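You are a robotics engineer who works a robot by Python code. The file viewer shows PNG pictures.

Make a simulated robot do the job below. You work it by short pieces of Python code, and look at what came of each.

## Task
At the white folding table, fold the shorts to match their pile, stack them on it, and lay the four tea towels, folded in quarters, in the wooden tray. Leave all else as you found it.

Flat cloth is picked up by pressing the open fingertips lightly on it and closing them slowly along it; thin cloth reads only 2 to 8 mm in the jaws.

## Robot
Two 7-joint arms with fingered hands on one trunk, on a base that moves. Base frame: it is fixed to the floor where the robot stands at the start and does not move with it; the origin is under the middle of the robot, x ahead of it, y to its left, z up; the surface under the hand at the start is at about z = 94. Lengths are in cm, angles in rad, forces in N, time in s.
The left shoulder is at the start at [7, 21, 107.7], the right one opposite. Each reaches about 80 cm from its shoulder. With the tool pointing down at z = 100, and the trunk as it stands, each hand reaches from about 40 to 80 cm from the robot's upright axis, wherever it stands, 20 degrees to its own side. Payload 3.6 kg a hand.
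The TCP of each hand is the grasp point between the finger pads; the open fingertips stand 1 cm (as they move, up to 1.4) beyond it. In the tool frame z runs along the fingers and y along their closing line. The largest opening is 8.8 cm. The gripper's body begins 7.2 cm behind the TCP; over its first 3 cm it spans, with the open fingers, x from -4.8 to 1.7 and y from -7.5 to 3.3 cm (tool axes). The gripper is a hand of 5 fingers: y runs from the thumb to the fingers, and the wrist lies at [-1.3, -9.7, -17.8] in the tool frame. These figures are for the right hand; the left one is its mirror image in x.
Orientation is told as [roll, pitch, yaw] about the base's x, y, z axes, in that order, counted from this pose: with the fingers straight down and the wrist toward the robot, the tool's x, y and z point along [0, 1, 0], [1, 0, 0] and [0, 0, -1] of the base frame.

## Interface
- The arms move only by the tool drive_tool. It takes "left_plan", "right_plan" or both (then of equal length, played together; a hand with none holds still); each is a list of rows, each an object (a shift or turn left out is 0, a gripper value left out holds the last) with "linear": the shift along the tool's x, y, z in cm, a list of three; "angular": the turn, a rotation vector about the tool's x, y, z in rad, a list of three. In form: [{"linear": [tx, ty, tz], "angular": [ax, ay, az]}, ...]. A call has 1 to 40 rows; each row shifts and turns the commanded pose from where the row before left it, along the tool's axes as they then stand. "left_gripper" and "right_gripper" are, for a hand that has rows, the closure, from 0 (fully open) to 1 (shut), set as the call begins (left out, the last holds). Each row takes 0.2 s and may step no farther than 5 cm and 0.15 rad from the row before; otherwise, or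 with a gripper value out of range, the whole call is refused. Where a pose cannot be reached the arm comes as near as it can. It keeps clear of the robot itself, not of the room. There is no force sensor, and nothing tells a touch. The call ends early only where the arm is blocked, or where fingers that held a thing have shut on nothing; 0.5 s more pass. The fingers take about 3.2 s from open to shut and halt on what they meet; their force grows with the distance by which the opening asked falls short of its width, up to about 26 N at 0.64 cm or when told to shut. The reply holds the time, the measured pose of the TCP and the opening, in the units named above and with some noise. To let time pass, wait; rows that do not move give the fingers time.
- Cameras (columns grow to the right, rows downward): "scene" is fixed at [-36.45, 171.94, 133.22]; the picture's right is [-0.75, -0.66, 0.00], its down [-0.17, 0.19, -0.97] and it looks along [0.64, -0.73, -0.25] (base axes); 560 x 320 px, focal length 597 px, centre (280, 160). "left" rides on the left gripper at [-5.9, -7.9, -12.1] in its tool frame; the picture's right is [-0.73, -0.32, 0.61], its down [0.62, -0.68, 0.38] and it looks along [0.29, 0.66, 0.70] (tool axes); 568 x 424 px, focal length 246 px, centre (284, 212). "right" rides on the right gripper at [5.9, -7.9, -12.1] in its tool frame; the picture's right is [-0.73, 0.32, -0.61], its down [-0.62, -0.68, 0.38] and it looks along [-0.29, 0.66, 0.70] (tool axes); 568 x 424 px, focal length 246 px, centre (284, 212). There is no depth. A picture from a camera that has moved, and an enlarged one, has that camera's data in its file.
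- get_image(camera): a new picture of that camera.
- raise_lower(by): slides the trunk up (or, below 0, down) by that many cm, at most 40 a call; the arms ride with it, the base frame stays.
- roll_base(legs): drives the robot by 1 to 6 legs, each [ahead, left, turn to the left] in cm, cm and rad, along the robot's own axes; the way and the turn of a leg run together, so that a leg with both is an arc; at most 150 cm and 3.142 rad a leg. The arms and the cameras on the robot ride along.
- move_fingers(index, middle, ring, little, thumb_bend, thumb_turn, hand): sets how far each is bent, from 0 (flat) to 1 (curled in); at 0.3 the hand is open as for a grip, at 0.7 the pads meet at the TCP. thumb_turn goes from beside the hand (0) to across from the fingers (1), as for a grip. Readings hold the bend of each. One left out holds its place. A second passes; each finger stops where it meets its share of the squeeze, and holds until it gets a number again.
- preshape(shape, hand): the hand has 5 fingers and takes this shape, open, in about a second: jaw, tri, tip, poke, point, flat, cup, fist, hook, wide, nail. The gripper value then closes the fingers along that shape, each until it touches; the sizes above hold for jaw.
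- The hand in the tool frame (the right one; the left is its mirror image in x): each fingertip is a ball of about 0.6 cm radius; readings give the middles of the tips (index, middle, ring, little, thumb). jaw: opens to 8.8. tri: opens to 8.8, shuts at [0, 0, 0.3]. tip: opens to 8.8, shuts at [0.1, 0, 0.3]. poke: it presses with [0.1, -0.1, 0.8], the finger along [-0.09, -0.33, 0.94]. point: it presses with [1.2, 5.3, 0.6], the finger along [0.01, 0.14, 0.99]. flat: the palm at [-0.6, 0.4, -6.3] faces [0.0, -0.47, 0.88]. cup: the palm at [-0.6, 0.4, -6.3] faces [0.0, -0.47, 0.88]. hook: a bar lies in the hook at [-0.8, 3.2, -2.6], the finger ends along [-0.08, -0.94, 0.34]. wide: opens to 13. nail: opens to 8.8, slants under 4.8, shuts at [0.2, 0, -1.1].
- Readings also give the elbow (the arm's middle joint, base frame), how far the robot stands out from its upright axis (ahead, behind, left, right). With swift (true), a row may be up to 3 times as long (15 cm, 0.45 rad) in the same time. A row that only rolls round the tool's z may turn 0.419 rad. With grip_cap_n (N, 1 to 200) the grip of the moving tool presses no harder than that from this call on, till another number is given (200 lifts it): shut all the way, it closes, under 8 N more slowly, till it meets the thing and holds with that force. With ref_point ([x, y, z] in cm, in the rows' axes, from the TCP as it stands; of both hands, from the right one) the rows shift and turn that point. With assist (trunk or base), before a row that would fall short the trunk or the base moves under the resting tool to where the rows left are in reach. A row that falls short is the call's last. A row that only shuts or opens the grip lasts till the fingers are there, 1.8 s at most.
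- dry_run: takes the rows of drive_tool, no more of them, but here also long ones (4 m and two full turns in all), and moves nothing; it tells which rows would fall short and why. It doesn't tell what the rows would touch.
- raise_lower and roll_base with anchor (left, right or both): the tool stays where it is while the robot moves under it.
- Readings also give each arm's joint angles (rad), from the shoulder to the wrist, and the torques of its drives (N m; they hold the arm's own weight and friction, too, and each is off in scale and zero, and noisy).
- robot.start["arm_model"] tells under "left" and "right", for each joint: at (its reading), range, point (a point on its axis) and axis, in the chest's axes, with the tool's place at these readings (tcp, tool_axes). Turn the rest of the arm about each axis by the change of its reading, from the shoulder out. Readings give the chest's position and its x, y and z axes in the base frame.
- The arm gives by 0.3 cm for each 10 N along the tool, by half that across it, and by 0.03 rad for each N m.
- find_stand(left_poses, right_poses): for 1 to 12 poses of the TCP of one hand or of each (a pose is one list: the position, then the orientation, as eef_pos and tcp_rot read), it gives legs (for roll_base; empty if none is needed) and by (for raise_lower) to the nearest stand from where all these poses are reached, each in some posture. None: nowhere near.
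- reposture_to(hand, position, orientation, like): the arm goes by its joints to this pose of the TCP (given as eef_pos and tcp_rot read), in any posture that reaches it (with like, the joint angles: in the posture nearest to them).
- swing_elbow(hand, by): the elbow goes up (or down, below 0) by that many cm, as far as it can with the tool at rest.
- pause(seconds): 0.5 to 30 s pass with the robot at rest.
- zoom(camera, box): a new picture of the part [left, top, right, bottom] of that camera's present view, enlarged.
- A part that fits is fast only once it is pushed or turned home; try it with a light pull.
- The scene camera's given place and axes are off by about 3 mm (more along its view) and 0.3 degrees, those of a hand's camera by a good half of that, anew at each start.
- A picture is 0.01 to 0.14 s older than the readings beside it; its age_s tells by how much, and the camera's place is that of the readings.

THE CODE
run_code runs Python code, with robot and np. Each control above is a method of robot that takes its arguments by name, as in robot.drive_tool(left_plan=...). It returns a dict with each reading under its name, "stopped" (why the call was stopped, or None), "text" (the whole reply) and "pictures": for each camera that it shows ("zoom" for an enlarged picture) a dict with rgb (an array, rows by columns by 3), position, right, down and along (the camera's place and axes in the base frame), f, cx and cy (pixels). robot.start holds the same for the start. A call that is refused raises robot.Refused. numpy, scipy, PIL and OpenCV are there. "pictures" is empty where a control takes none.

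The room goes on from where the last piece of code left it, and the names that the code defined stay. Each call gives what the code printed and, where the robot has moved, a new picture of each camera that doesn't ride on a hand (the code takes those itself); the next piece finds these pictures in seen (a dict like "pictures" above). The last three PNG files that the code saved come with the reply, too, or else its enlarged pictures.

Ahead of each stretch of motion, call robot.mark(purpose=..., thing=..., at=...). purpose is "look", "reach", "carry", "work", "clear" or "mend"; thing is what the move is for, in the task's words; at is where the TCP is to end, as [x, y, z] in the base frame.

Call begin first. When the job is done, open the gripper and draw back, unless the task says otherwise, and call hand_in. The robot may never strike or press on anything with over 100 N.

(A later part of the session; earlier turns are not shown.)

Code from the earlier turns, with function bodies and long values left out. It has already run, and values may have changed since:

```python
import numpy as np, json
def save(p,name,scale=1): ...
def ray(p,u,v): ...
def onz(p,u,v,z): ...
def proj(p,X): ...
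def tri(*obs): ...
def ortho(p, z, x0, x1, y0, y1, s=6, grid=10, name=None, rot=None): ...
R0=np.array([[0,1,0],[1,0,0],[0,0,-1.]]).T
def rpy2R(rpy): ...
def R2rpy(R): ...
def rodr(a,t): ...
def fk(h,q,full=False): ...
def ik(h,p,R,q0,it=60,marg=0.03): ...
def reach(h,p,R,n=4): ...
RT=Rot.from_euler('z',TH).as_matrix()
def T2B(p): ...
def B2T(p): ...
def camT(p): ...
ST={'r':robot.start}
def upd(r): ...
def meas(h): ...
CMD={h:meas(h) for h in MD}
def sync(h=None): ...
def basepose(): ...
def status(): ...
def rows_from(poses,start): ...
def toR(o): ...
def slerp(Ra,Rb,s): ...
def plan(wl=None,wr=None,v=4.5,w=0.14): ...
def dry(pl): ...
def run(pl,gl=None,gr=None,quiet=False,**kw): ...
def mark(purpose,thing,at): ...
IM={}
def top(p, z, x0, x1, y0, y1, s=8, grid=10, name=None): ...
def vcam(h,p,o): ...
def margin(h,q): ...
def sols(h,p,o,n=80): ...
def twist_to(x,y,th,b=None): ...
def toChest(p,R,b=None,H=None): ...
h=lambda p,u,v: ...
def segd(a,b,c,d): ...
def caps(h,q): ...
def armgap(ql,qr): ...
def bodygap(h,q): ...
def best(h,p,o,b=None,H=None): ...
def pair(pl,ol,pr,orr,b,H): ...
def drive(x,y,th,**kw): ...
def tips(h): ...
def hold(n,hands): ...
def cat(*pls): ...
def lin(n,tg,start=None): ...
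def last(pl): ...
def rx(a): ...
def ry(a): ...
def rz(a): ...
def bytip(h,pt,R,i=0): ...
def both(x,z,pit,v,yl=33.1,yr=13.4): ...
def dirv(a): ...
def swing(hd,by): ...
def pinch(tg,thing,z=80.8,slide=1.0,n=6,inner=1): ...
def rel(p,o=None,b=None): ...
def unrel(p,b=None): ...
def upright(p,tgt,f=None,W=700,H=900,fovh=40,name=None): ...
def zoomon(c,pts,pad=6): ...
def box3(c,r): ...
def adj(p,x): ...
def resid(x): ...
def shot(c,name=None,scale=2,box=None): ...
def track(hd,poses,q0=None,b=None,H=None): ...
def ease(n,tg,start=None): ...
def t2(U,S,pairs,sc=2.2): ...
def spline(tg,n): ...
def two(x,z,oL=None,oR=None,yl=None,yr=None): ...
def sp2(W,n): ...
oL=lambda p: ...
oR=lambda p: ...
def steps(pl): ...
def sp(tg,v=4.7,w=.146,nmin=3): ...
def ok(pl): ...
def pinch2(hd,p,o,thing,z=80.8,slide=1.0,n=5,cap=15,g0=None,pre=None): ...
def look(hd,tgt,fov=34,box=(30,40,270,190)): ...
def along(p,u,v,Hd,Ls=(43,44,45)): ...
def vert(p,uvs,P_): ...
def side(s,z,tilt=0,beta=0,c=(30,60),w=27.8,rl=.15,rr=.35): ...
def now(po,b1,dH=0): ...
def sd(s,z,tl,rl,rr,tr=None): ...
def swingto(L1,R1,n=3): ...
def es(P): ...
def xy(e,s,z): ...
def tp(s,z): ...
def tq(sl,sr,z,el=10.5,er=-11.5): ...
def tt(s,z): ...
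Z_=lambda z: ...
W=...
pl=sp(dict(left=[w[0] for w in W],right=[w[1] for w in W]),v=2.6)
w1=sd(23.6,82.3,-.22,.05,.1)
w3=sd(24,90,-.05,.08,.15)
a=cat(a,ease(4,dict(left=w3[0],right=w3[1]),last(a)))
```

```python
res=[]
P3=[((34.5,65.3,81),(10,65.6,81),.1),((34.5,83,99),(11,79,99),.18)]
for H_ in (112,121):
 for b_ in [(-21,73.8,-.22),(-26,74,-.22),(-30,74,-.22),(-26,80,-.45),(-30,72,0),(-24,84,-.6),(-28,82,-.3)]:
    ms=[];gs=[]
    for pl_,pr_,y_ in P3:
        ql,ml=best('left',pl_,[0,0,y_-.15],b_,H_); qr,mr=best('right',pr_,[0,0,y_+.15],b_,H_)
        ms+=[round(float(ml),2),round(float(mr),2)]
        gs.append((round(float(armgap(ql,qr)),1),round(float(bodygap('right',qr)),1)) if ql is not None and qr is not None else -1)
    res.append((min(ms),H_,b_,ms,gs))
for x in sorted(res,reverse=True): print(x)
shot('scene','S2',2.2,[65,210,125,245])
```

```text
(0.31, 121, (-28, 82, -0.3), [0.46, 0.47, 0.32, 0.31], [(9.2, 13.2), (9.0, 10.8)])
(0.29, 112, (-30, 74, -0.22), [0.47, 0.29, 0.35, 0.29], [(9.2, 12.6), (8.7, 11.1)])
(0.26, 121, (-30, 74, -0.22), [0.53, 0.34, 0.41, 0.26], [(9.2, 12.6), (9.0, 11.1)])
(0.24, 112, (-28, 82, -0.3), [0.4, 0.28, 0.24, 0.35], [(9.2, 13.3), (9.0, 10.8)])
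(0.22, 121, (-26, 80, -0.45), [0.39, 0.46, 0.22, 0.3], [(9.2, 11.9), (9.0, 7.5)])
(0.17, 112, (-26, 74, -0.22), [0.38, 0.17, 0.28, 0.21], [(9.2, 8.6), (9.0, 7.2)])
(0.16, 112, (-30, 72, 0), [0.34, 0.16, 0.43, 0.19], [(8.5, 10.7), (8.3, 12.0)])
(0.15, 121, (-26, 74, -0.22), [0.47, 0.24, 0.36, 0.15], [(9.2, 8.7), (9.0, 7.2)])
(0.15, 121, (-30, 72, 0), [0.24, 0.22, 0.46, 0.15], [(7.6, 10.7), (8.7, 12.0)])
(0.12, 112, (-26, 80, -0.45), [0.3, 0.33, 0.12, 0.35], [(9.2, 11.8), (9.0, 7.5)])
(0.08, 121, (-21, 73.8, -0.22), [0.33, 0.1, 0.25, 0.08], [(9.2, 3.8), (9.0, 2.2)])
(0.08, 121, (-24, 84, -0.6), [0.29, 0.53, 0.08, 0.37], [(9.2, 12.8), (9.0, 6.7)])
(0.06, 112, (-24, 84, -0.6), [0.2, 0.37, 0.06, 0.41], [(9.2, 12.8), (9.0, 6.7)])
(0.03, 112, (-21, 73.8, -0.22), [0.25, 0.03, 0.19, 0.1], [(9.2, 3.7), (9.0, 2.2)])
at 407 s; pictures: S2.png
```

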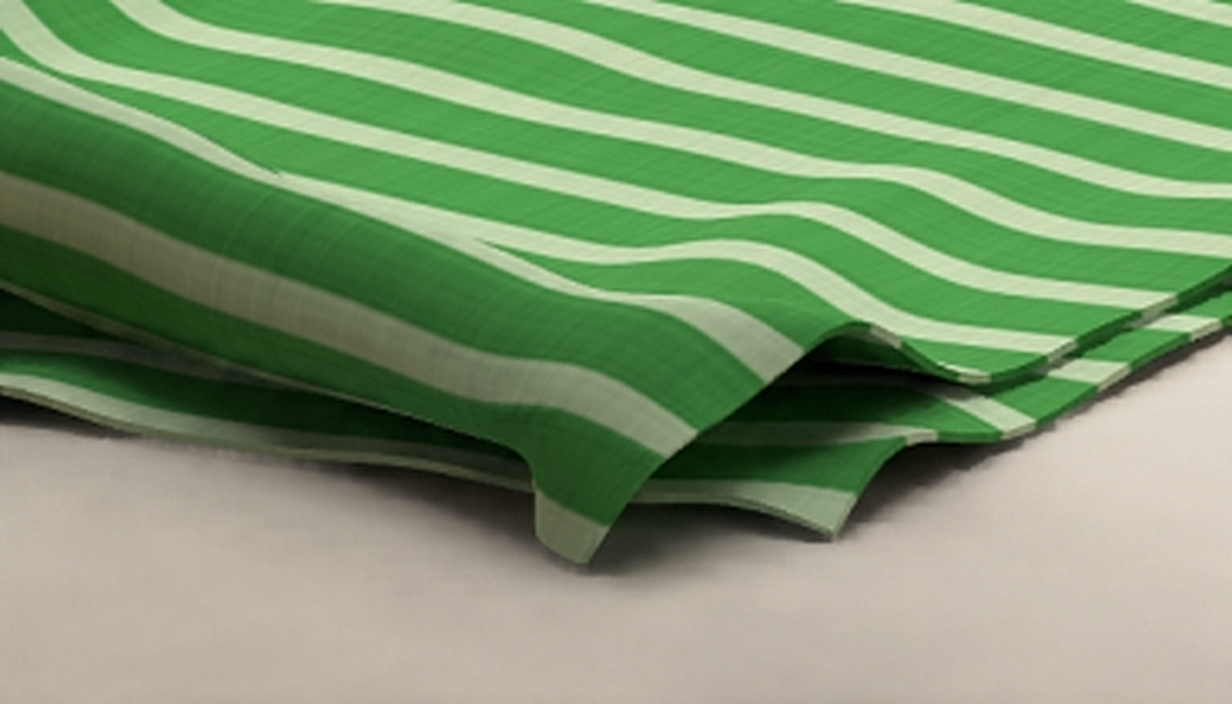

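```python
mark('mend','tea towel',[34.5,65.3,88])
drive(-30,75,-.22)
OL=rpy2R([0,0,.05]); OR=rpy2R([0,0,.25])
a=sp(dict(left=[([33,76,92],slerp(CMD['left'][1],OL,.5)),([34.3,65.3,87],OL)],right=[([8,74,93],slerp(CMD['right'][1],OR,.5)),([10.3,65.5,88],OR)]))
r=dry(cat(a,lin(2,dict(left=([34.3,65.3,81],None),right=([10.3,65.5,81],None)),last(a))))
print(track('right',a['right']),best('right',[10.3,65.5,88],OR))
```

```text
t 408.5 stopped None base [-29.86  75.02  -0.23] H 121.15 out [57.0, 27.0, 54.0, 27.0]
  left [25.71 87.67 89.79] [ 0.07 -0.05 -1.53] w 3.15 err [0. 0. 0.] q [ 1.21  1.09 -1.53  1.62  1.97 -0.81 -1.08] elb [  2.71 115.64 115.4 ]
  right [ 1.59 86.72 90.02] [-0.14  0.05  1.6 ] w 3.18 err [0. 0. 0.] q [ 0.91  0.03 -1.47  1.9  -2.27  1.22  3.01] elb [ -3.54  49.36 102.5 ]
17 rows: right hand would fall short: row 4, 5, 6, 7, 8, 9, 10, 12 (row 4: joint 6, 7 at its end (1 is at the shoulder); short by 1.1 cm and 0.052 rad; another posture of the arm reaches the last pose; with assist the robot looks for a place from which the rows are in reach)
left fingertips at the last pose, as now bent (base frame): [[87.7, 75.5, 80.7], [89.0, 75.9, 80.7], [90.5, 76.2, 81.0], [91.7, 76.4, 82.0], [87.0, 79.8, 80.8]]
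right fingertips at the last pose, as now bent (base frame): [[84.1, 99.5, 80.7], [82.8, 98.8, 80.7], [81.6, 98.2, 81.0], [80.5, 97.5, 82.0], [81.7, 103.1, 80.8]]
(None, -1) (array([ 1.49,  0.47, -2.04,  2.13,  0.51, -1.1 ,  1.58]), np.float64(0.3184772092324144))
at 408 s; pictures: scene
```

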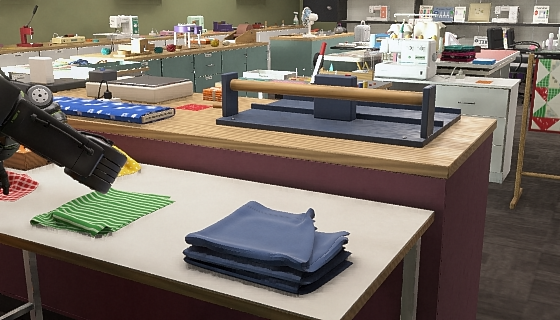

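```python
r0=CMD['right'][1]
for mid in ([([7,70,94],r0),([10,66,92],slerp(r0,OR,.5))],[([8,72,96],slerp(r0,OR,.1)),([11,64,94],slerp(r0,OR,.5))],[([8,74,95],rx(.2)@slerp(r0,OR,.2)),([11,66,93],rx(.15)@slerp(r0,OR,.6))]):
    a=sp(dict(right=mid+[([10.3,65.5,88],OR)]))
    r=dry(cat(a,lin(2,dict(right=([10.3,65.5,81],None)),last(a))))
```

```text
25 rows: right hand would fall short: row 15, 16, 17, 18 (row 15: joint 6, 7 at its end (1 is at the shoulder); short by 0.5 cm and 0.122 rad; another posture of the arm reaches the last pose; with assist the robot looks for a place from which the rows are in reach)
right fingertips at the last pose, as now bent (base frame): [[84.1, 99.5, 80.7], [82.9, 98.8, 80.7], [81.6, 98.2, 81.0], [80.5, 97.5, 82.0], [81.7, 103.1, 80.8]]
20 rows: right hand would fall short: row 11, 12, 13, 14, 15, 16, 17, 18 (row 11: joint 6, 7 at its end (1 is at the shoulder); short by 0.3 cm and 0.052 rad; another posture of the arm reaches the last pose; with assist the robot looks for a place from which the rows are in reach)
right fingertips at the last pose, as now bent (base frame): [[84.1, 99.5, 80.8], [82.9, 98.8, 80.8], [81.6, 98.2, 81.1], [80.5, 97.5, 82.1], [81.7, 103.1, 80.9]]
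19 rows: right hand would fall short: row 11, 12, 13, 14, 16 (row 11: joint 6, 7 at its end (1 is at the shoulder); short by 1.2 cm and 0.122 rad; another posture of the arm reaches the last pose; with assist the robot looks for a place from which the rows are in reach)
right fingertips at the last pose, as now bent (base frame): [[84.1, 99.5, 80.8], [82.8, 98.8, 80.8], [81.6, 98.2, 81.1], [80.5, 97.5, 82.1], [81.7, 103.1, 80.9]]
at 408 s; pictures: scene
```

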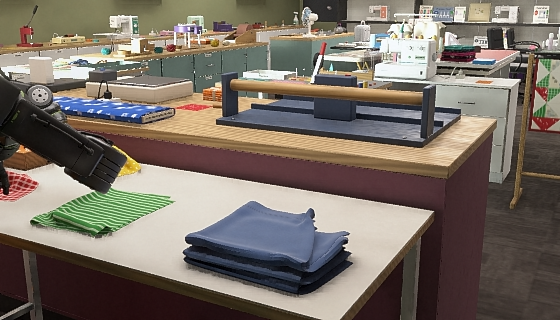

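```python
q0=np.array(ST['r']['right_joint angles']); q1,_=best('right',[10.3,65.5,96],OR); print(q1)
pc0,Rc0=toChest([0,0,0],np.eye(3),None,None)
for t in np.linspace(0,1,9):
    out=fk('right',q0+(q1-q0)*t); p_=Rc0.T@(out[0]-pc0); print(round(t,2),p_.round(1),(Rc0.T@out[1])[:,2].round(2))
```

```text
[ 1.73  0.48 -2.01  2.24  0.76 -1.1   1.57]
0.0 [ 1.4 86.6 90.3] [ 0.15 -0.04 -0.99]
0.12 [-3.7 88.4 93.1] [-0.02  0.19 -0.98]
0.25 [-6.8 89.4 97.6] [-0.21  0.4  -0.89]
0.38 [ -6.7  89.9 102.3] [-0.3   0.58 -0.76]
0.5 [ -3.2  89.8 105.5] [-0.25  0.71 -0.66]
0.62 [  2.6  88.  105.9] [-0.09  0.75 -0.65]
0.75 [  8.3  83.4 103.4] [ 0.07  0.64 -0.77]
0.88 [11.5 75.6 99.3] [ 0.13  0.37 -0.92]
1.0 [10.3 65.5 96. ] [ 0.  0. -1.]
at 408 s; pictures: none, as the robot has not moved
```

```python
def repost(hd,p,o,like=None):
    kw=dict(like=[float(x) for x in like]) if like is not None else {}
    r=upd(robot.reposture_to(hand=hd,position=[float(x) for x in T2B(p)],orientation=[float(x) for x in R2rpy(RT@toR(o))],**kw)); sync(hd); status(); return r
mark('mend','tea towel',[10.3,65.5,96])
repost('right',[10.3,65.5,96],OR,q1)
a=sp(dict(left=[([32,76,91],slerp(CMD['left'][1],OL,.5)),([34.3,65.3,86],OL)],right=[([10.3,65.5,92],OR),([10.3,65.5,87],OR)]))
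if ok(cat(a,lin(2,dict(left=([34.3,65.3,81],None),right=([10.3,65.5,81],None)),last(a)))):
    run(a,gl=.56,gr=.45)
    top(shot('right','R1'),80.15,2,22,56,76,s=40,grid=2,name='T1'); top(shot('left'),80.15,26,46,56,76,s=40,grid=2,name='T2')
```

```text
t 411.9 stopped None base [-29.86  75.02  -0.23] H 121.09 out [56.0, 27.0, 54.0, 40.0]
  left [25.64 87.69 89.85] [ 0.08 -0.05 -1.53] w 3.15 err [-0.08  0.03  0.06] q [ 1.23  1.09 -1.55  1.62  1.98 -0.8  -1.08] elb [  2.73 115.74 115.6 ]
  right [10.31 65.54 95.95] [0.   0.   0.25] w 3.18 err [0. 0. 0.] q [ 1.68  0.51 -1.95  2.26  0.75 -1.15  1.53] elb [ -3.21  34.35 123.1 ]
17 rows: every row is in reach
left fingertips at the last pose, as now bent (base frame): [[87.7, 75.5, 80.7], [89.0, 75.8, 80.7], [90.5, 76.1, 81.0], [91.7, 76.4, 82.0], [87.0, 79.8, 80.8]]
right fingertips at the last pose, as now bent (base frame): [[84.0, 99.4, 80.7], [82.7, 98.8, 80.7], [81.5, 98.1, 81.0], [80.4, 97.4, 82.1], [81.6, 103.0, 80.8]]
t 416.0 stopped None base [-29.86  75.02  -0.23] H 121.13 out [70.0, 27.0, 31.0, 40.0]
  left [34.2  65.18 86.05] [ 0.   -0.    0.05] w 3.88 err [-0.1  -0.12  0.05] q [ 1.23  0.21 -1.58  1.13  0.64 -1.2   1.42] elb [ 10.48  91.04 110.9 ]
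  right [10.3  65.35 87.06] [-0.   -0.    0.25] w 4.65 err [-0.   -0.15  0.06] q [ 1.47  0.47 -2.05  2.13  0.48 -1.1   1.59] elb [ -2.76  35.49 116.9 ]
at 416 s; pictures: scene, R1.png, T1.png, T2.png
```

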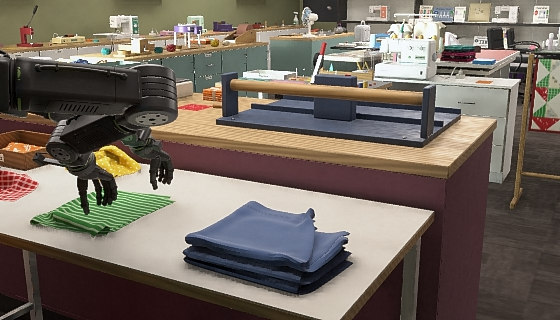

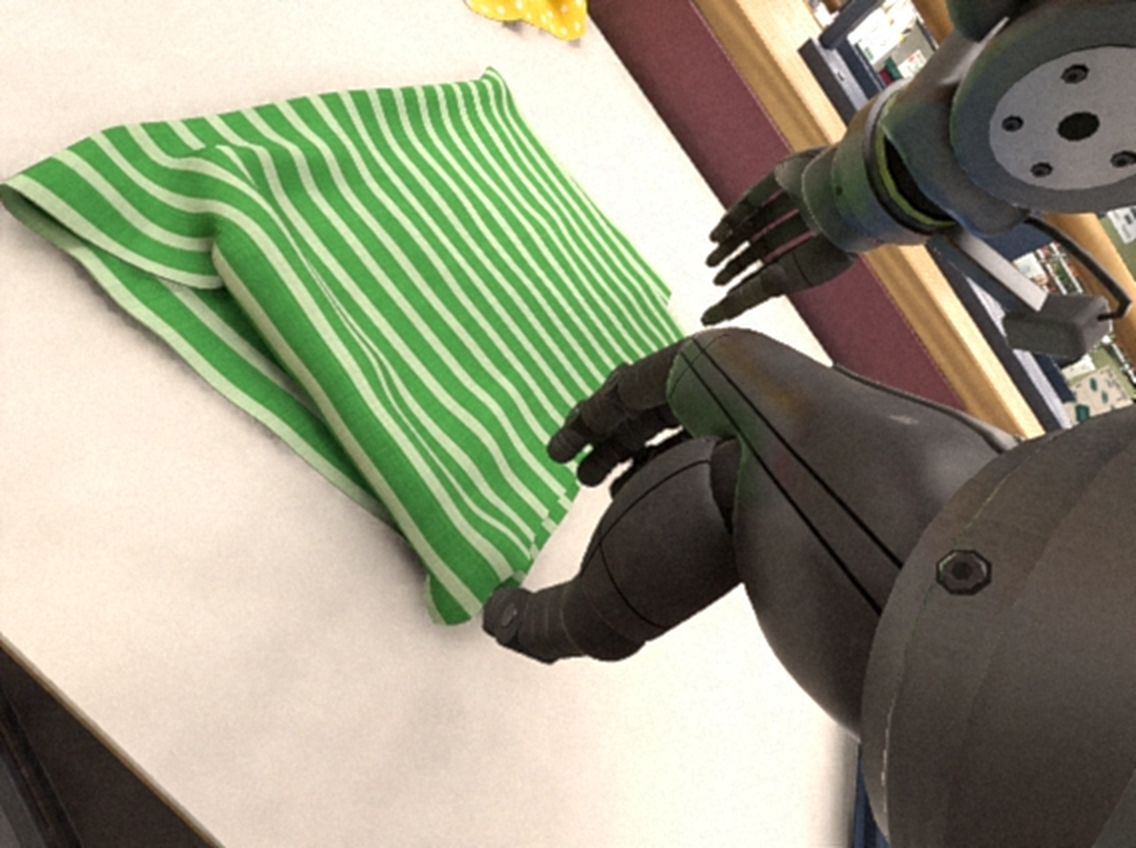

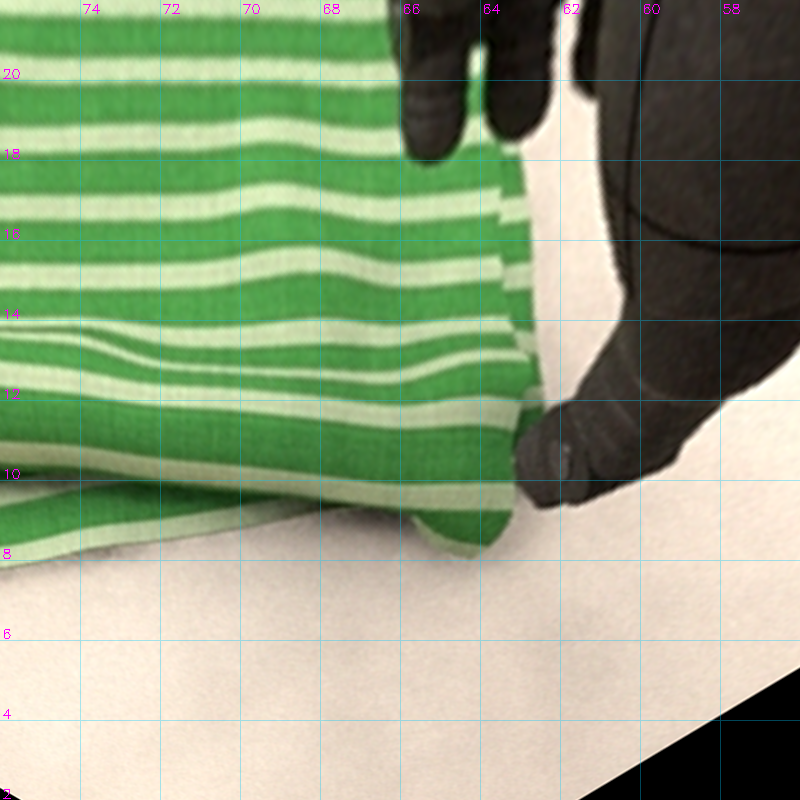

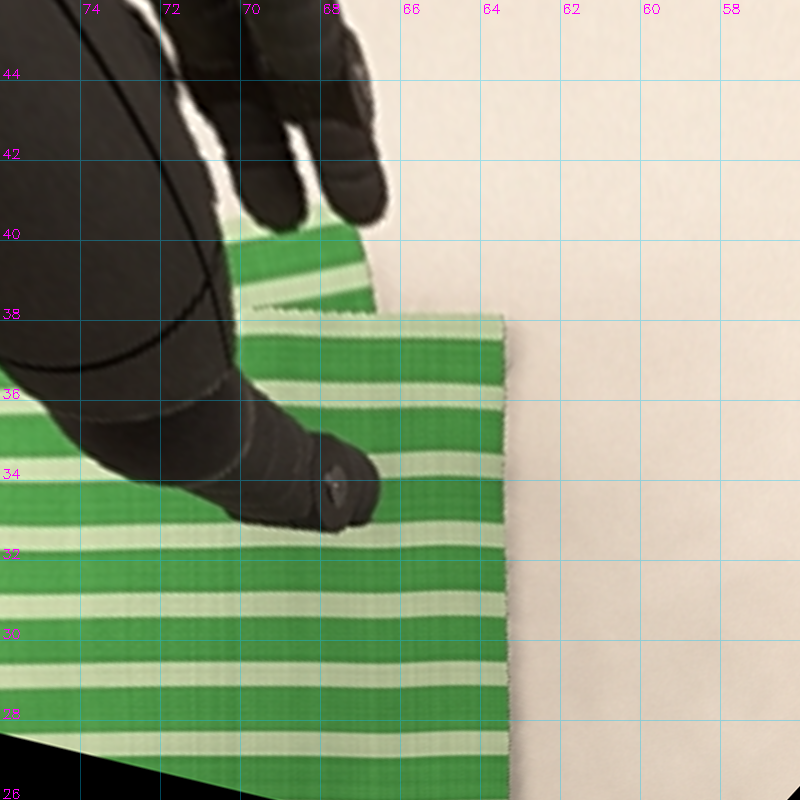

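```python
OL=rpy2R([0,0,.1]); OR=rpy2R([0,0,.17])
gL=np.array([34.75,64.8,0]); gR=np.array([10.4,65.35,0])
a=ease(3,dict(left=(gL+Z_(82),OL),right=(gR+Z_(82.3),OR))); a=cat(a,lin(2,dict(left=(gL+Z_(80.8),OL),right=(gR+Z_(81.1),OR)),last(a)))
mark('mend','tea towel',gL+Z_(80.8))
if ok(a) and run(a):
    a=lin(8,dict(left=(gL+[.7,.07,80.8],None),right=(gR+[1.1,.15,81.1],None))); a=cat(a,lin(3,dict(left=(None,None),right=(None,None)),last(a)))
    run(a,gl=1,gr=1,grip_cap_n=200); print(ST['r']['left_fingertips'],ST['r']['right_fingertips'])
    run(ease(4,dict(left=(gL+[.9,1.2,85],None),right=(gR+[1.3,1.2,85],None))))
    shot('scene','S1',2.2,[20,150,210,260]); shot('left','L1'); shot('right','R1')
```

```text
5 rows: every row is in reach
left fingertips at the last pose, as now bent (base frame): [[87.5, 74.5, 80.5], [88.8, 75.0, 80.5], [90.3, 75.4, 80.8], [91.5, 75.6, 81.8], [86.4, 79.6, 80.6]]
right fingertips at the last pose, as now bent (base frame): [[84.1, 98.3, 80.8], [82.8, 97.8, 80.8], [81.5, 97.3, 81.1], [80.3, 96.6, 82.2], [81.4, 103.7, 80.9]]
t 417.8 stopped None base [-29.86  75.02  -0.23] H 121.13 out [70.0, 27.0, 28.0, 38.0]
  left [34.73 64.68 81.09] [ 0.  -0.   0.1] w 3.95 err [-0.02 -0.12  0.29] q [ 1.15  0.1  -1.59  0.89  0.59 -1.09  1.44] elb [  9.06  87.77 108.5 ]
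  right [10.38 65.27 81.18] [-0.01  0.    0.17] w 4.65 err [-0.02 -0.08  0.08] q [ 1.33  0.41 -2.09  2.    0.35 -1.1   1.69] elb [ -2.86  36.94 112.7 ]
t 420.7 stopped None base [-29.86  75.02  -0.23] H 121.13 out [70.0, 27.0, 27.0, 38.0]
  left [35.29 64.69 81.05] [0.  0.  0.1] w 0.0 err [-0.16 -0.18  0.25] q [ 1.15  0.08 -1.58  0.84  0.6  -1.07  1.41] elb [  8.92  87.18 108.5 ]
  right [11.55 65.46 81.32] [-0.01 -0.    0.17] w 0.0 err [ 0.05 -0.04  0.22] q [ 1.33  0.4  -2.08  1.96  0.37 -1.08  1.67] elb [ -2.58  37.29 112.91]
[[-0.47, -0.25, 0.12], [0.89, -0.1, 0.36], [2.32, -0.11, 0.17], [3.55, 0.02, -0.97], [0.19, -1.21, 0.13]] [[0.65, 0.17, 0.23], [-1.02, 0.9, 0.57], [-2.35, -0.12, 0.02], [-3.55, 0.05, -1.02], [-0.58, -0.29, 0.01]]
t 422.1 stopped None base [-29.86  75.02  -0.23] H 121.19 out [69.0, 27.0, 30.0, 37.0]
  left [35.47 65.83 84.97] [0.  0.  0.1] w 0.0 err [-0.18 -0.17 -0.03] q [ 1.22  0.18 -1.59  1.02  0.65 -1.16  1.43] elb [ 10.35  89.95 110.7 ]
  right [11.78 66.47 85.01] [-0.01  0.    0.17] w 0.0 err [ 0.08 -0.08  0.01] q [ 1.4   0.4  -2.03  2.03  0.47 -1.14  1.64] elb [ -1.93  37.45 114.9 ]
at 422 s; pictures: scene, S1.png, L1.png, R1.png
```

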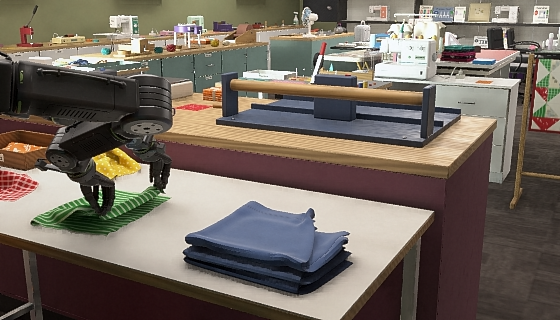

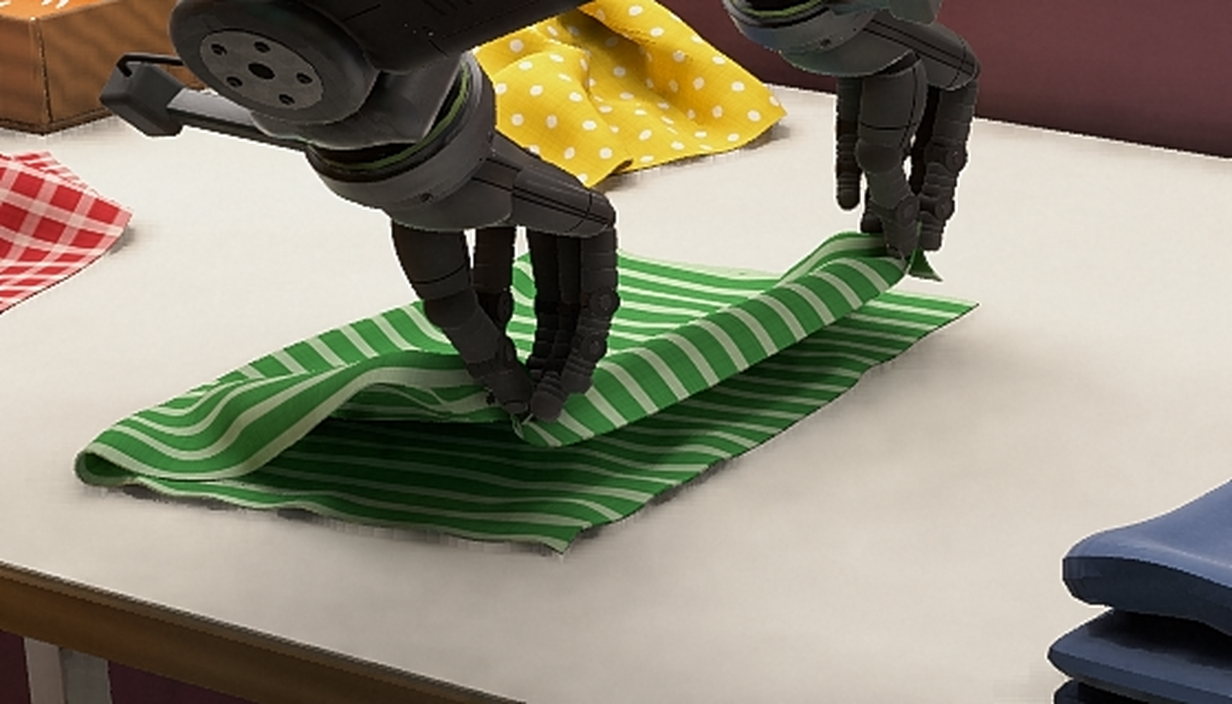

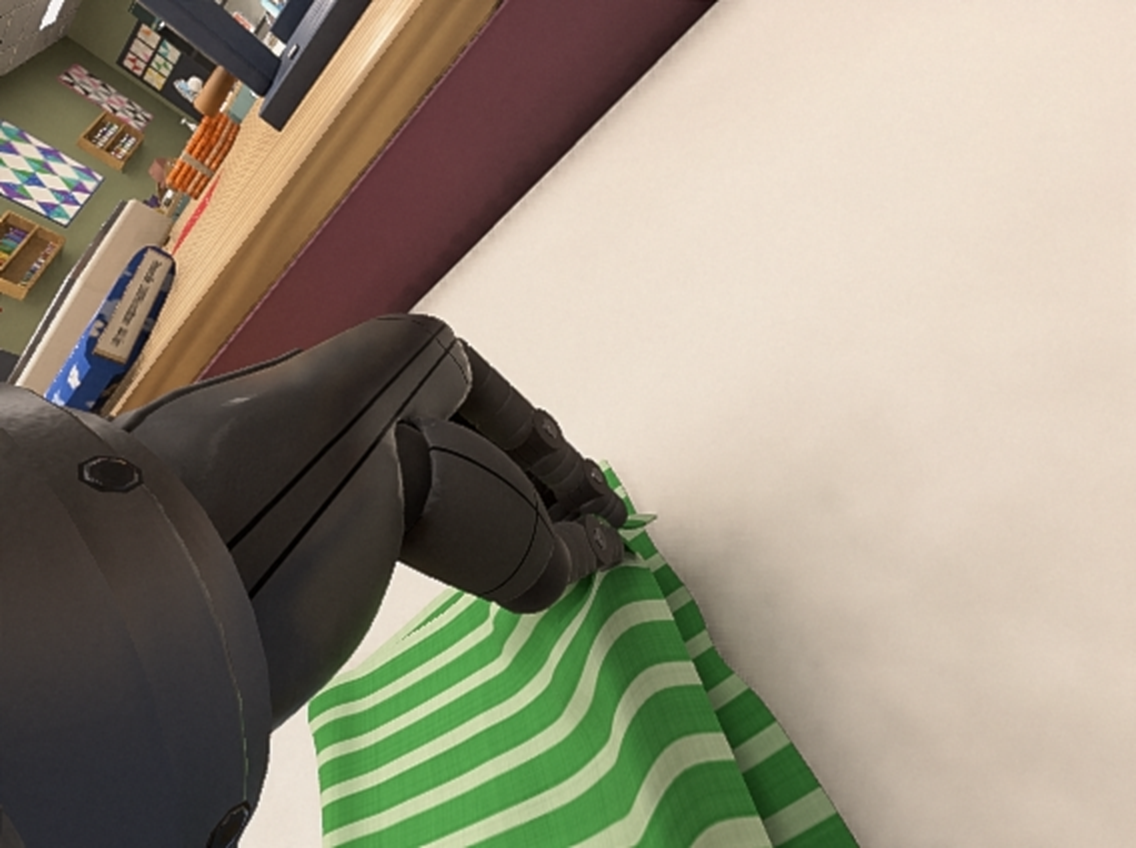

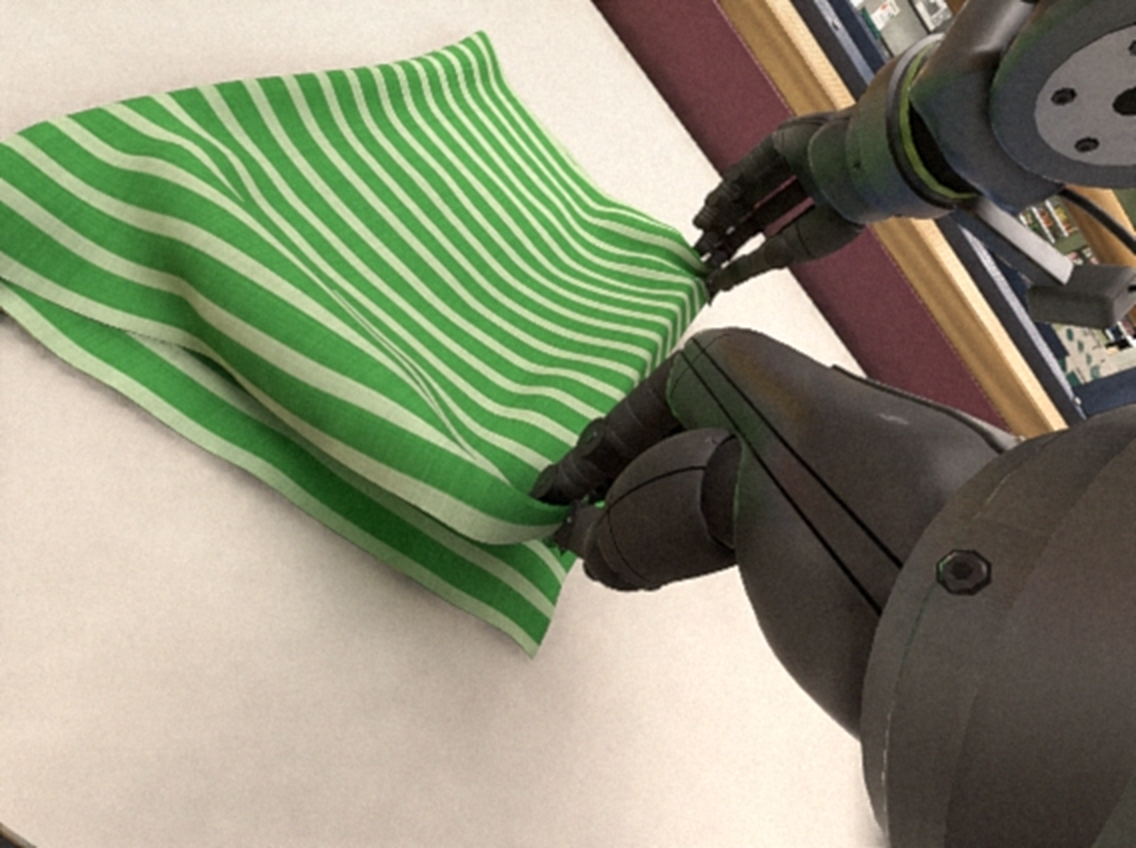

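```python
cn=onz(IM['R1'],533/2,657/2,80.1); cf=tri(h(IM['L1'],605,461),(IM['S1'],977/2.2,303/2.2))[0]; print(cn,cf,onz(IM['L1'],605/2,461/2,80.1),np.linalg.norm(cf-cn))
cf=onz(IM['L1'],605/2,461/2,80.1)
cS=((cf+cn)/2)[:2]; bet=float(np.arctan2(*(cf-cn)[1::-1])); print(cS,bet,es(CMD['left'][0]),es(CMD['right'][0]))
def sq(s,z,w=23.7,de=0,pit=0,db=0):
    ex=dirv(bet+db); m=xy(de,s,z)
    return (m+ex*w/2,rz(bet+db-.08)@ry(pit)@R0),(m-ex*w/2,rz(bet+db+.05)@ry(pit)@R0)
W=[sq(7,92.5,de=-.8,pit=-.1,db=-.1),sq(15,99,pit=-.2,db=-.04),sq(25,101,pit=-.25)]
pl=sp(dict(left=[w[0] for w in W],right=[w[1] for w in W]),v=3)
if ok(pl):
    mark('mend','tea towel',W[-1][0][0]); run(pl)
    shot('scene','S1',2.2,[0,100,260,260]); top(IM['S1'],80.1,2,46,54,94,s=20,grid=5,name='T1')
```

```text
[10.26 62.23 80.1 ] [40.03 66.69 80.26] [40.22 66.69 80.1 ] 30.101185793401626
[25.24 64.46] 0.14767002502076257 [10.52 -0.01] [-13.08   4.06]
15 rows: every row is in reach
left fingertips at the last pose, as now bent (base frame): [[111.9, 84.1, 100.8], [113.3, 84.2, 100.7], [114.6, 84.9, 101.0], [115.8, 85.3, 102.1], [112.3, 85.1, 100.6]]
right fingertips at the last pose, as now bent (base frame): [[104.5, 106.4, 100.7], [103.8, 104.7, 100.7], [101.9, 105.3, 101.0], [100.6, 105.0, 102.0], [103.5, 105.7, 101.1]]
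t 425.5 stopped None base [-29.86  75.02  -0.23] H 121.16 out [60.0, 27.0, 54.0, 27.0]
  left [ 33.11  90.87 101.04] [ 0.   -0.25  0.07] w 0.0 err [-0.17 -0.05  0.04] q [ 1.41  1.1  -1.54  1.98  0.58 -1.22  1.37] elb [  3.43 115.69 118.6 ]
  right [  9.85  87.6  100.96] [-0.01 -0.25  0.2 ] w 0.0 err [ 0.01  0.16 -0.04] q [ 1.81 -0.27 -1.86  1.91  0.78 -1.42  1.97] elb [  2.15  57.24 127.1 ]
at 426 s; pictures: scene, S1.png, T1.png
```

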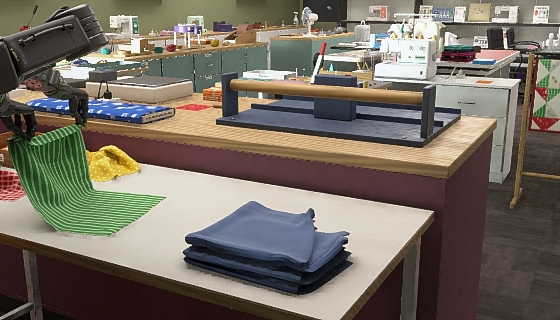

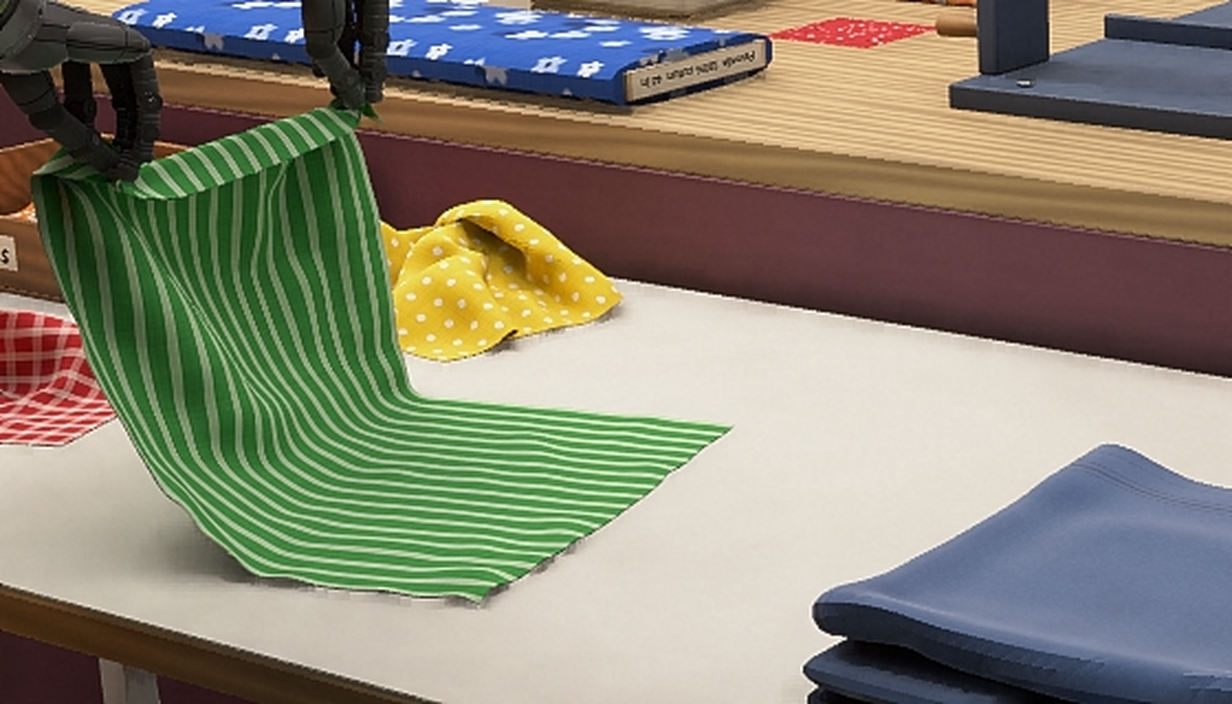

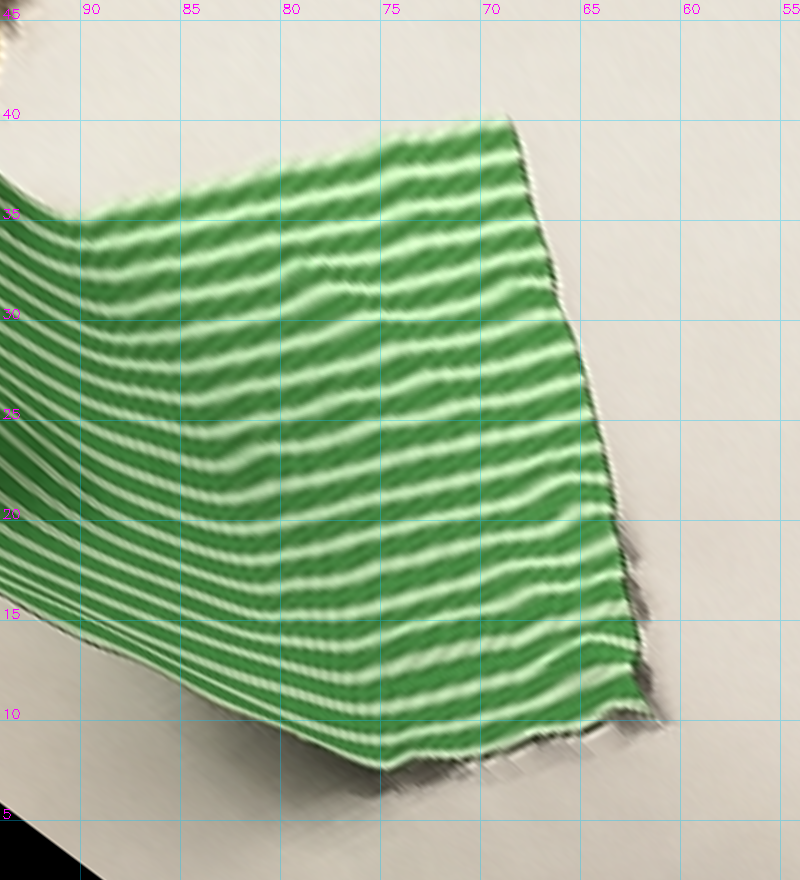

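```python
cf=np.array([40.1,68.7]); cn=np.array([10.45,61.9]); cS=(cf+cn)/2; bet=float(np.arctan2(*(cf-cn)[::-1])); print(cS,bet)
W=[sq(17,98.3,pit=-.2,db=-.02),sq(9,91,pit=-.1,db=-.02),sq(1.6,84,db=-.02)]
pl=sp(dict(left=[w[0] for w in W],right=[w[1] for w in W]),v=2.8)
if ok(pl):
    mark('mend','tea towel',W[-1][0][0]); run(pl)
    shot('scene','S1',2.2,[10,150,200,260]); shot('left','L1'); shot('right','R1')
```

```text
[25.27 65.3 ] 0.22544366839808677
17 rows: every row is in reach
left fingertips at the last pose, as now bent (base frame): [[91.4, 76.4, 83.8], [92.9, 76.5, 83.6], [94.1, 77.2, 84.0], [95.4, 77.5, 85.0], [91.8, 77.3, 83.9]]
right fingertips at the last pose, as now bent (base frame): [[82.6, 98.3, 83.8], [82.1, 96.4, 83.4], [80.1, 96.9, 84.0], [79.0, 96.2, 85.0], [81.7, 97.2, 84.2]]
t 430.2 stopped None base [-29.86  75.02  -0.23] H 121.15 out [70.0, 27.0, 33.0, 38.0]
  left [36.45 69.15 84.07] [ 0.   -0.    0.13] w 0.0 err [-0.07 -0.13  0.07] q [ 1.23  0.25 -1.64  1.06  0.67 -1.12  1.46] elb [ 10.66  92.33 110.9 ]
  right [13.33 64.31 84.  ] [ 0.   -0.    0.26] w 0.0 err [ 0.01 -0.14  0.  ] q [ 1.52  0.4  -2.19  1.97  0.45 -0.92  1.66] elb [ -1.64  36.88 118.  ]
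at 430 s; pictures: scene, S1.png, L1.png, R1.png
```

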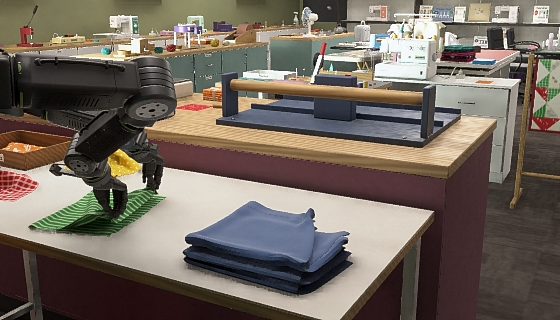

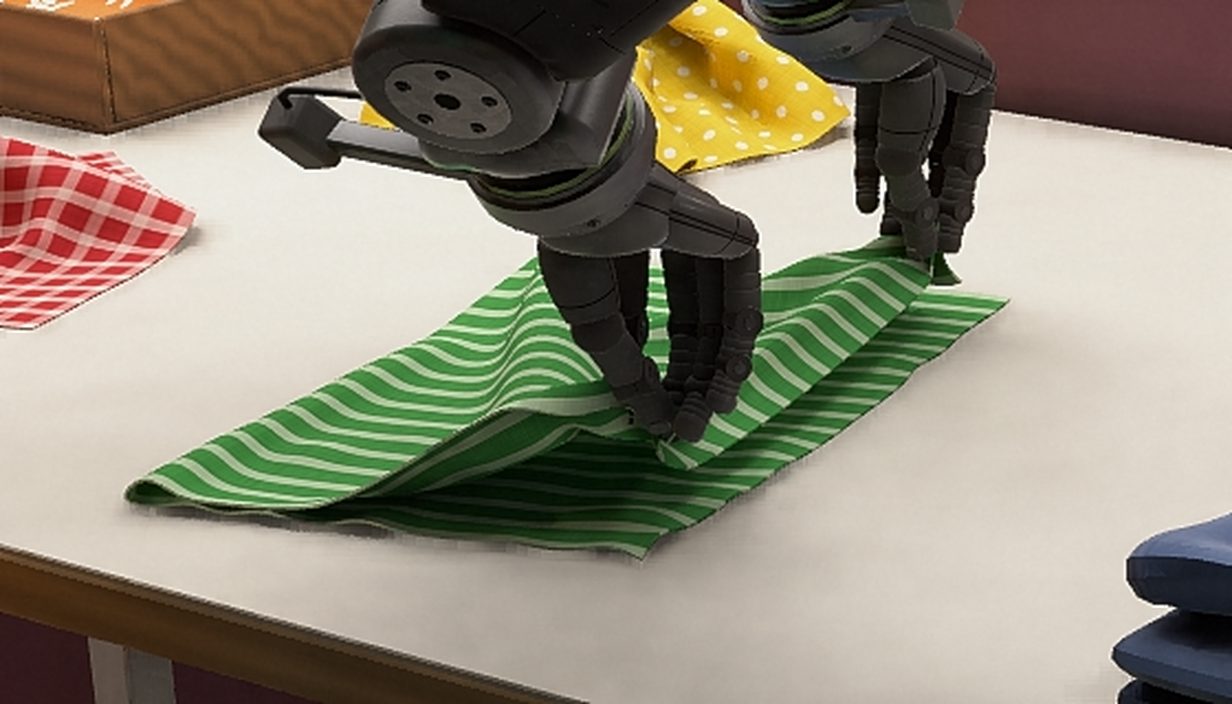

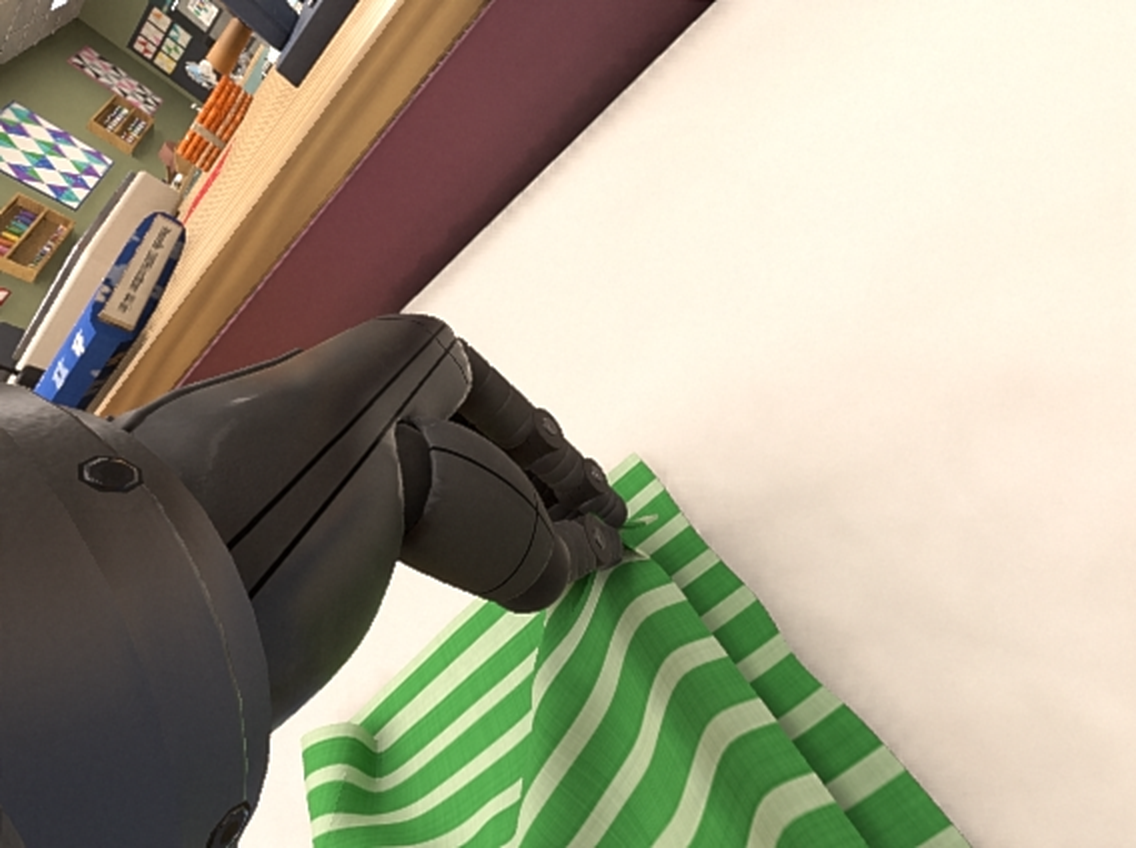

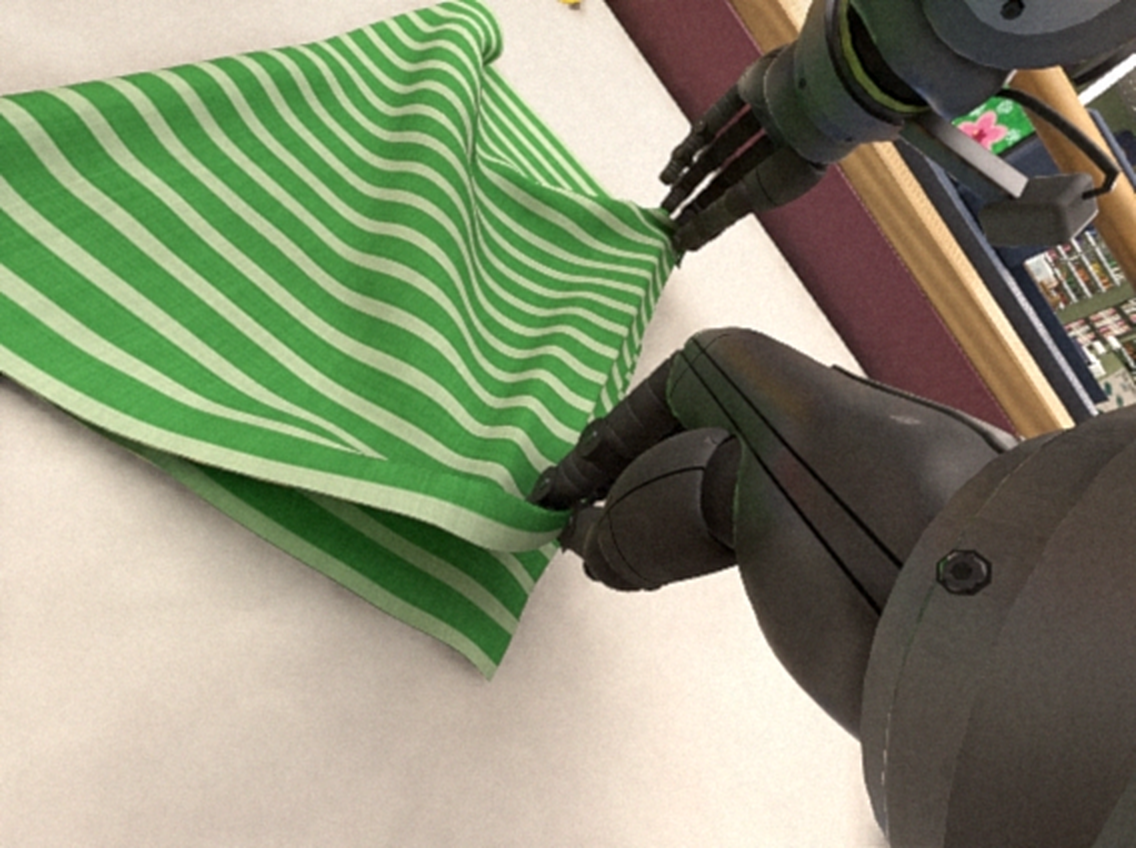

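```python
L1,S1=IM['L1'],IM['S1']
print('lower',[es(onz(L1,u/2,v/2,80.1)).tolist() for u,v in [(637,456),(660,484),(684,520),(712,558),(747,596),(778,638),(822,696),(885,752)]])
for z in (82,83): print('top',z,[es(onz(L1,u/2,v/2,z)).tolist() for u,v in [(645,558),(680,592),(719,646),(768,710),(817,782)]])
print('near lower',es(onz(IM['R1'],489/2,681/2,80.1)),es(CMD['left'][0]),es(CMD['right'][0]))
shot('scene','S2',2.2,[95,185,175,232])
```

```text
lower [[14.96, -0.37], [13.27, -0.44], [11.51, -0.36], [9.82, -0.36], [8.21, -0.54], [6.8, -0.53], [5.09, -0.55], [3.49, -0.96]]
top 82 [[10.42, 1.0], [8.87, 0.63], [7.07, 0.52], [5.26, 0.36], [3.66, 0.34]]
top 83 [[9.91, 0.66], [8.47, 0.31], [6.8, 0.22], [5.12, 0.07], [3.63, 0.04]]
near lower [-15.73  -0.51] [11.85  1.36] [-11.85   1.84]
at 430 s; pictures: S2.png
```

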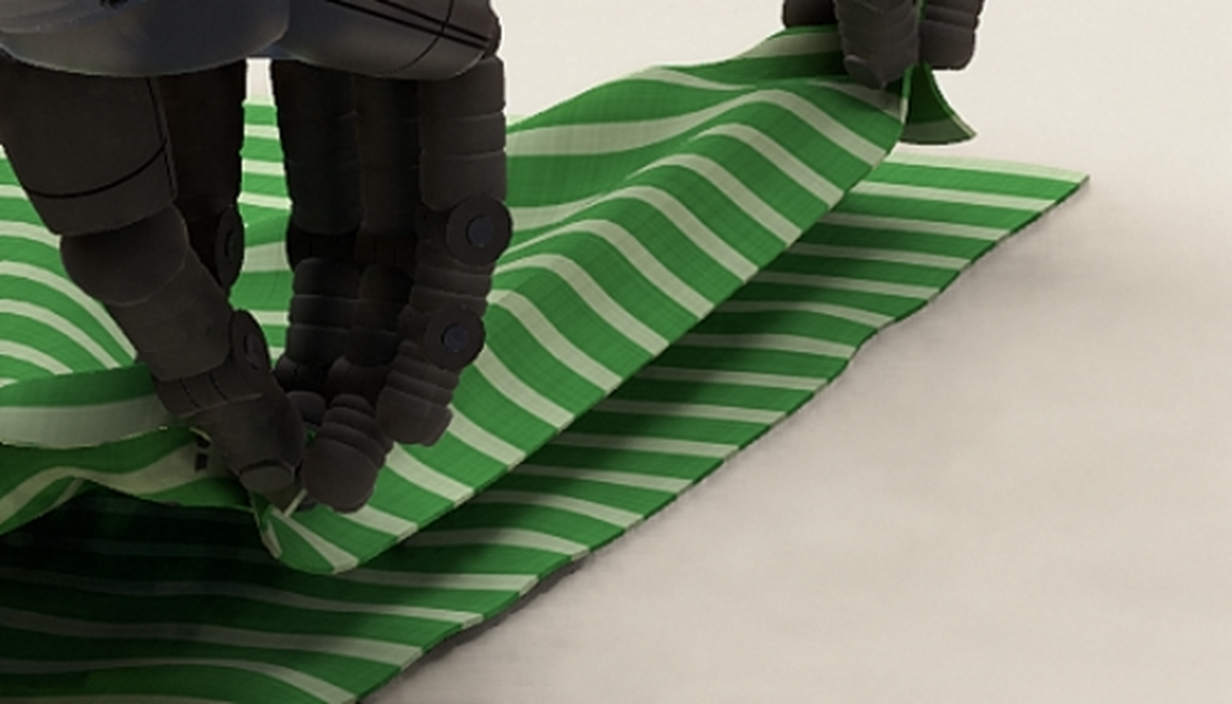

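```python
OL,OR=CMD['left'][1],CMD['right'][1]
def sq2(sl,sr,z,el=11.7,er=-12.1): return dict(left=(xy(el,sl,z),OL),right=(xy(er,sr,z),OR))
a=lin(2,sq2(0.1,0.9,83.6)); a=cat(a,lin(3,sq2(.6,1.3,81.7),last(a)))
mark('mend','tea towel',a['left'][-1][0])
if ok(a) and run(a,quiet=True):
    a=lin(6,sq2(.6,1.3,81.9,12.6,-13)); a=cat(a,ease(4,sq2(.6,1.3,89,12,-12),last(a)))
    mark('clear','tea towel',a['left'][-1][0]); run(a,gl=.6,gr=.6)
    shot('scene','S1',2.2,[10,150,200,260]); shot('left','L1'); shot('right','R1')
```

```text
5 rows: every row is in reach
left fingertips at the last pose, as now bent (base frame): [[90.7, 76.2, 81.5], [92.1, 76.3, 81.3], [93.3, 77.0, 81.7], [94.6, 77.3, 82.7], [91.1, 77.1, 81.6]]
right fingertips at the last pose, as now bent (base frame): [[82.0, 98.3, 81.5], [81.5, 96.4, 81.1], [79.5, 96.9, 81.8], [78.4, 96.3, 82.8], [81.1, 97.2, 81.9]]
t 434.9 stopped None base [-29.86  75.02  -0.23] H 121.2 out [71.0, 27.0, 33.0, 39.0]
  left [36.85 68.58 89.  ] [ 0.   -0.    0.13] w 3.6 err [0.01 0.01 0.  ] q [ 1.29  0.28 -1.57  1.13  0.7  -1.22  1.41] elb [ 11.28  92.81 112.8 ]
  right [13.28 63.83 89.04] [ 0.   -0.    0.26] w 3.53 err [-0.   -0.05  0.04] q [ 1.65  0.45 -2.16  2.08  0.58 -0.94  1.62] elb [ -2.17  35.87 122.  ]
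at 435 s; pictures: scene, S1.png, L1.png, R1.png
```

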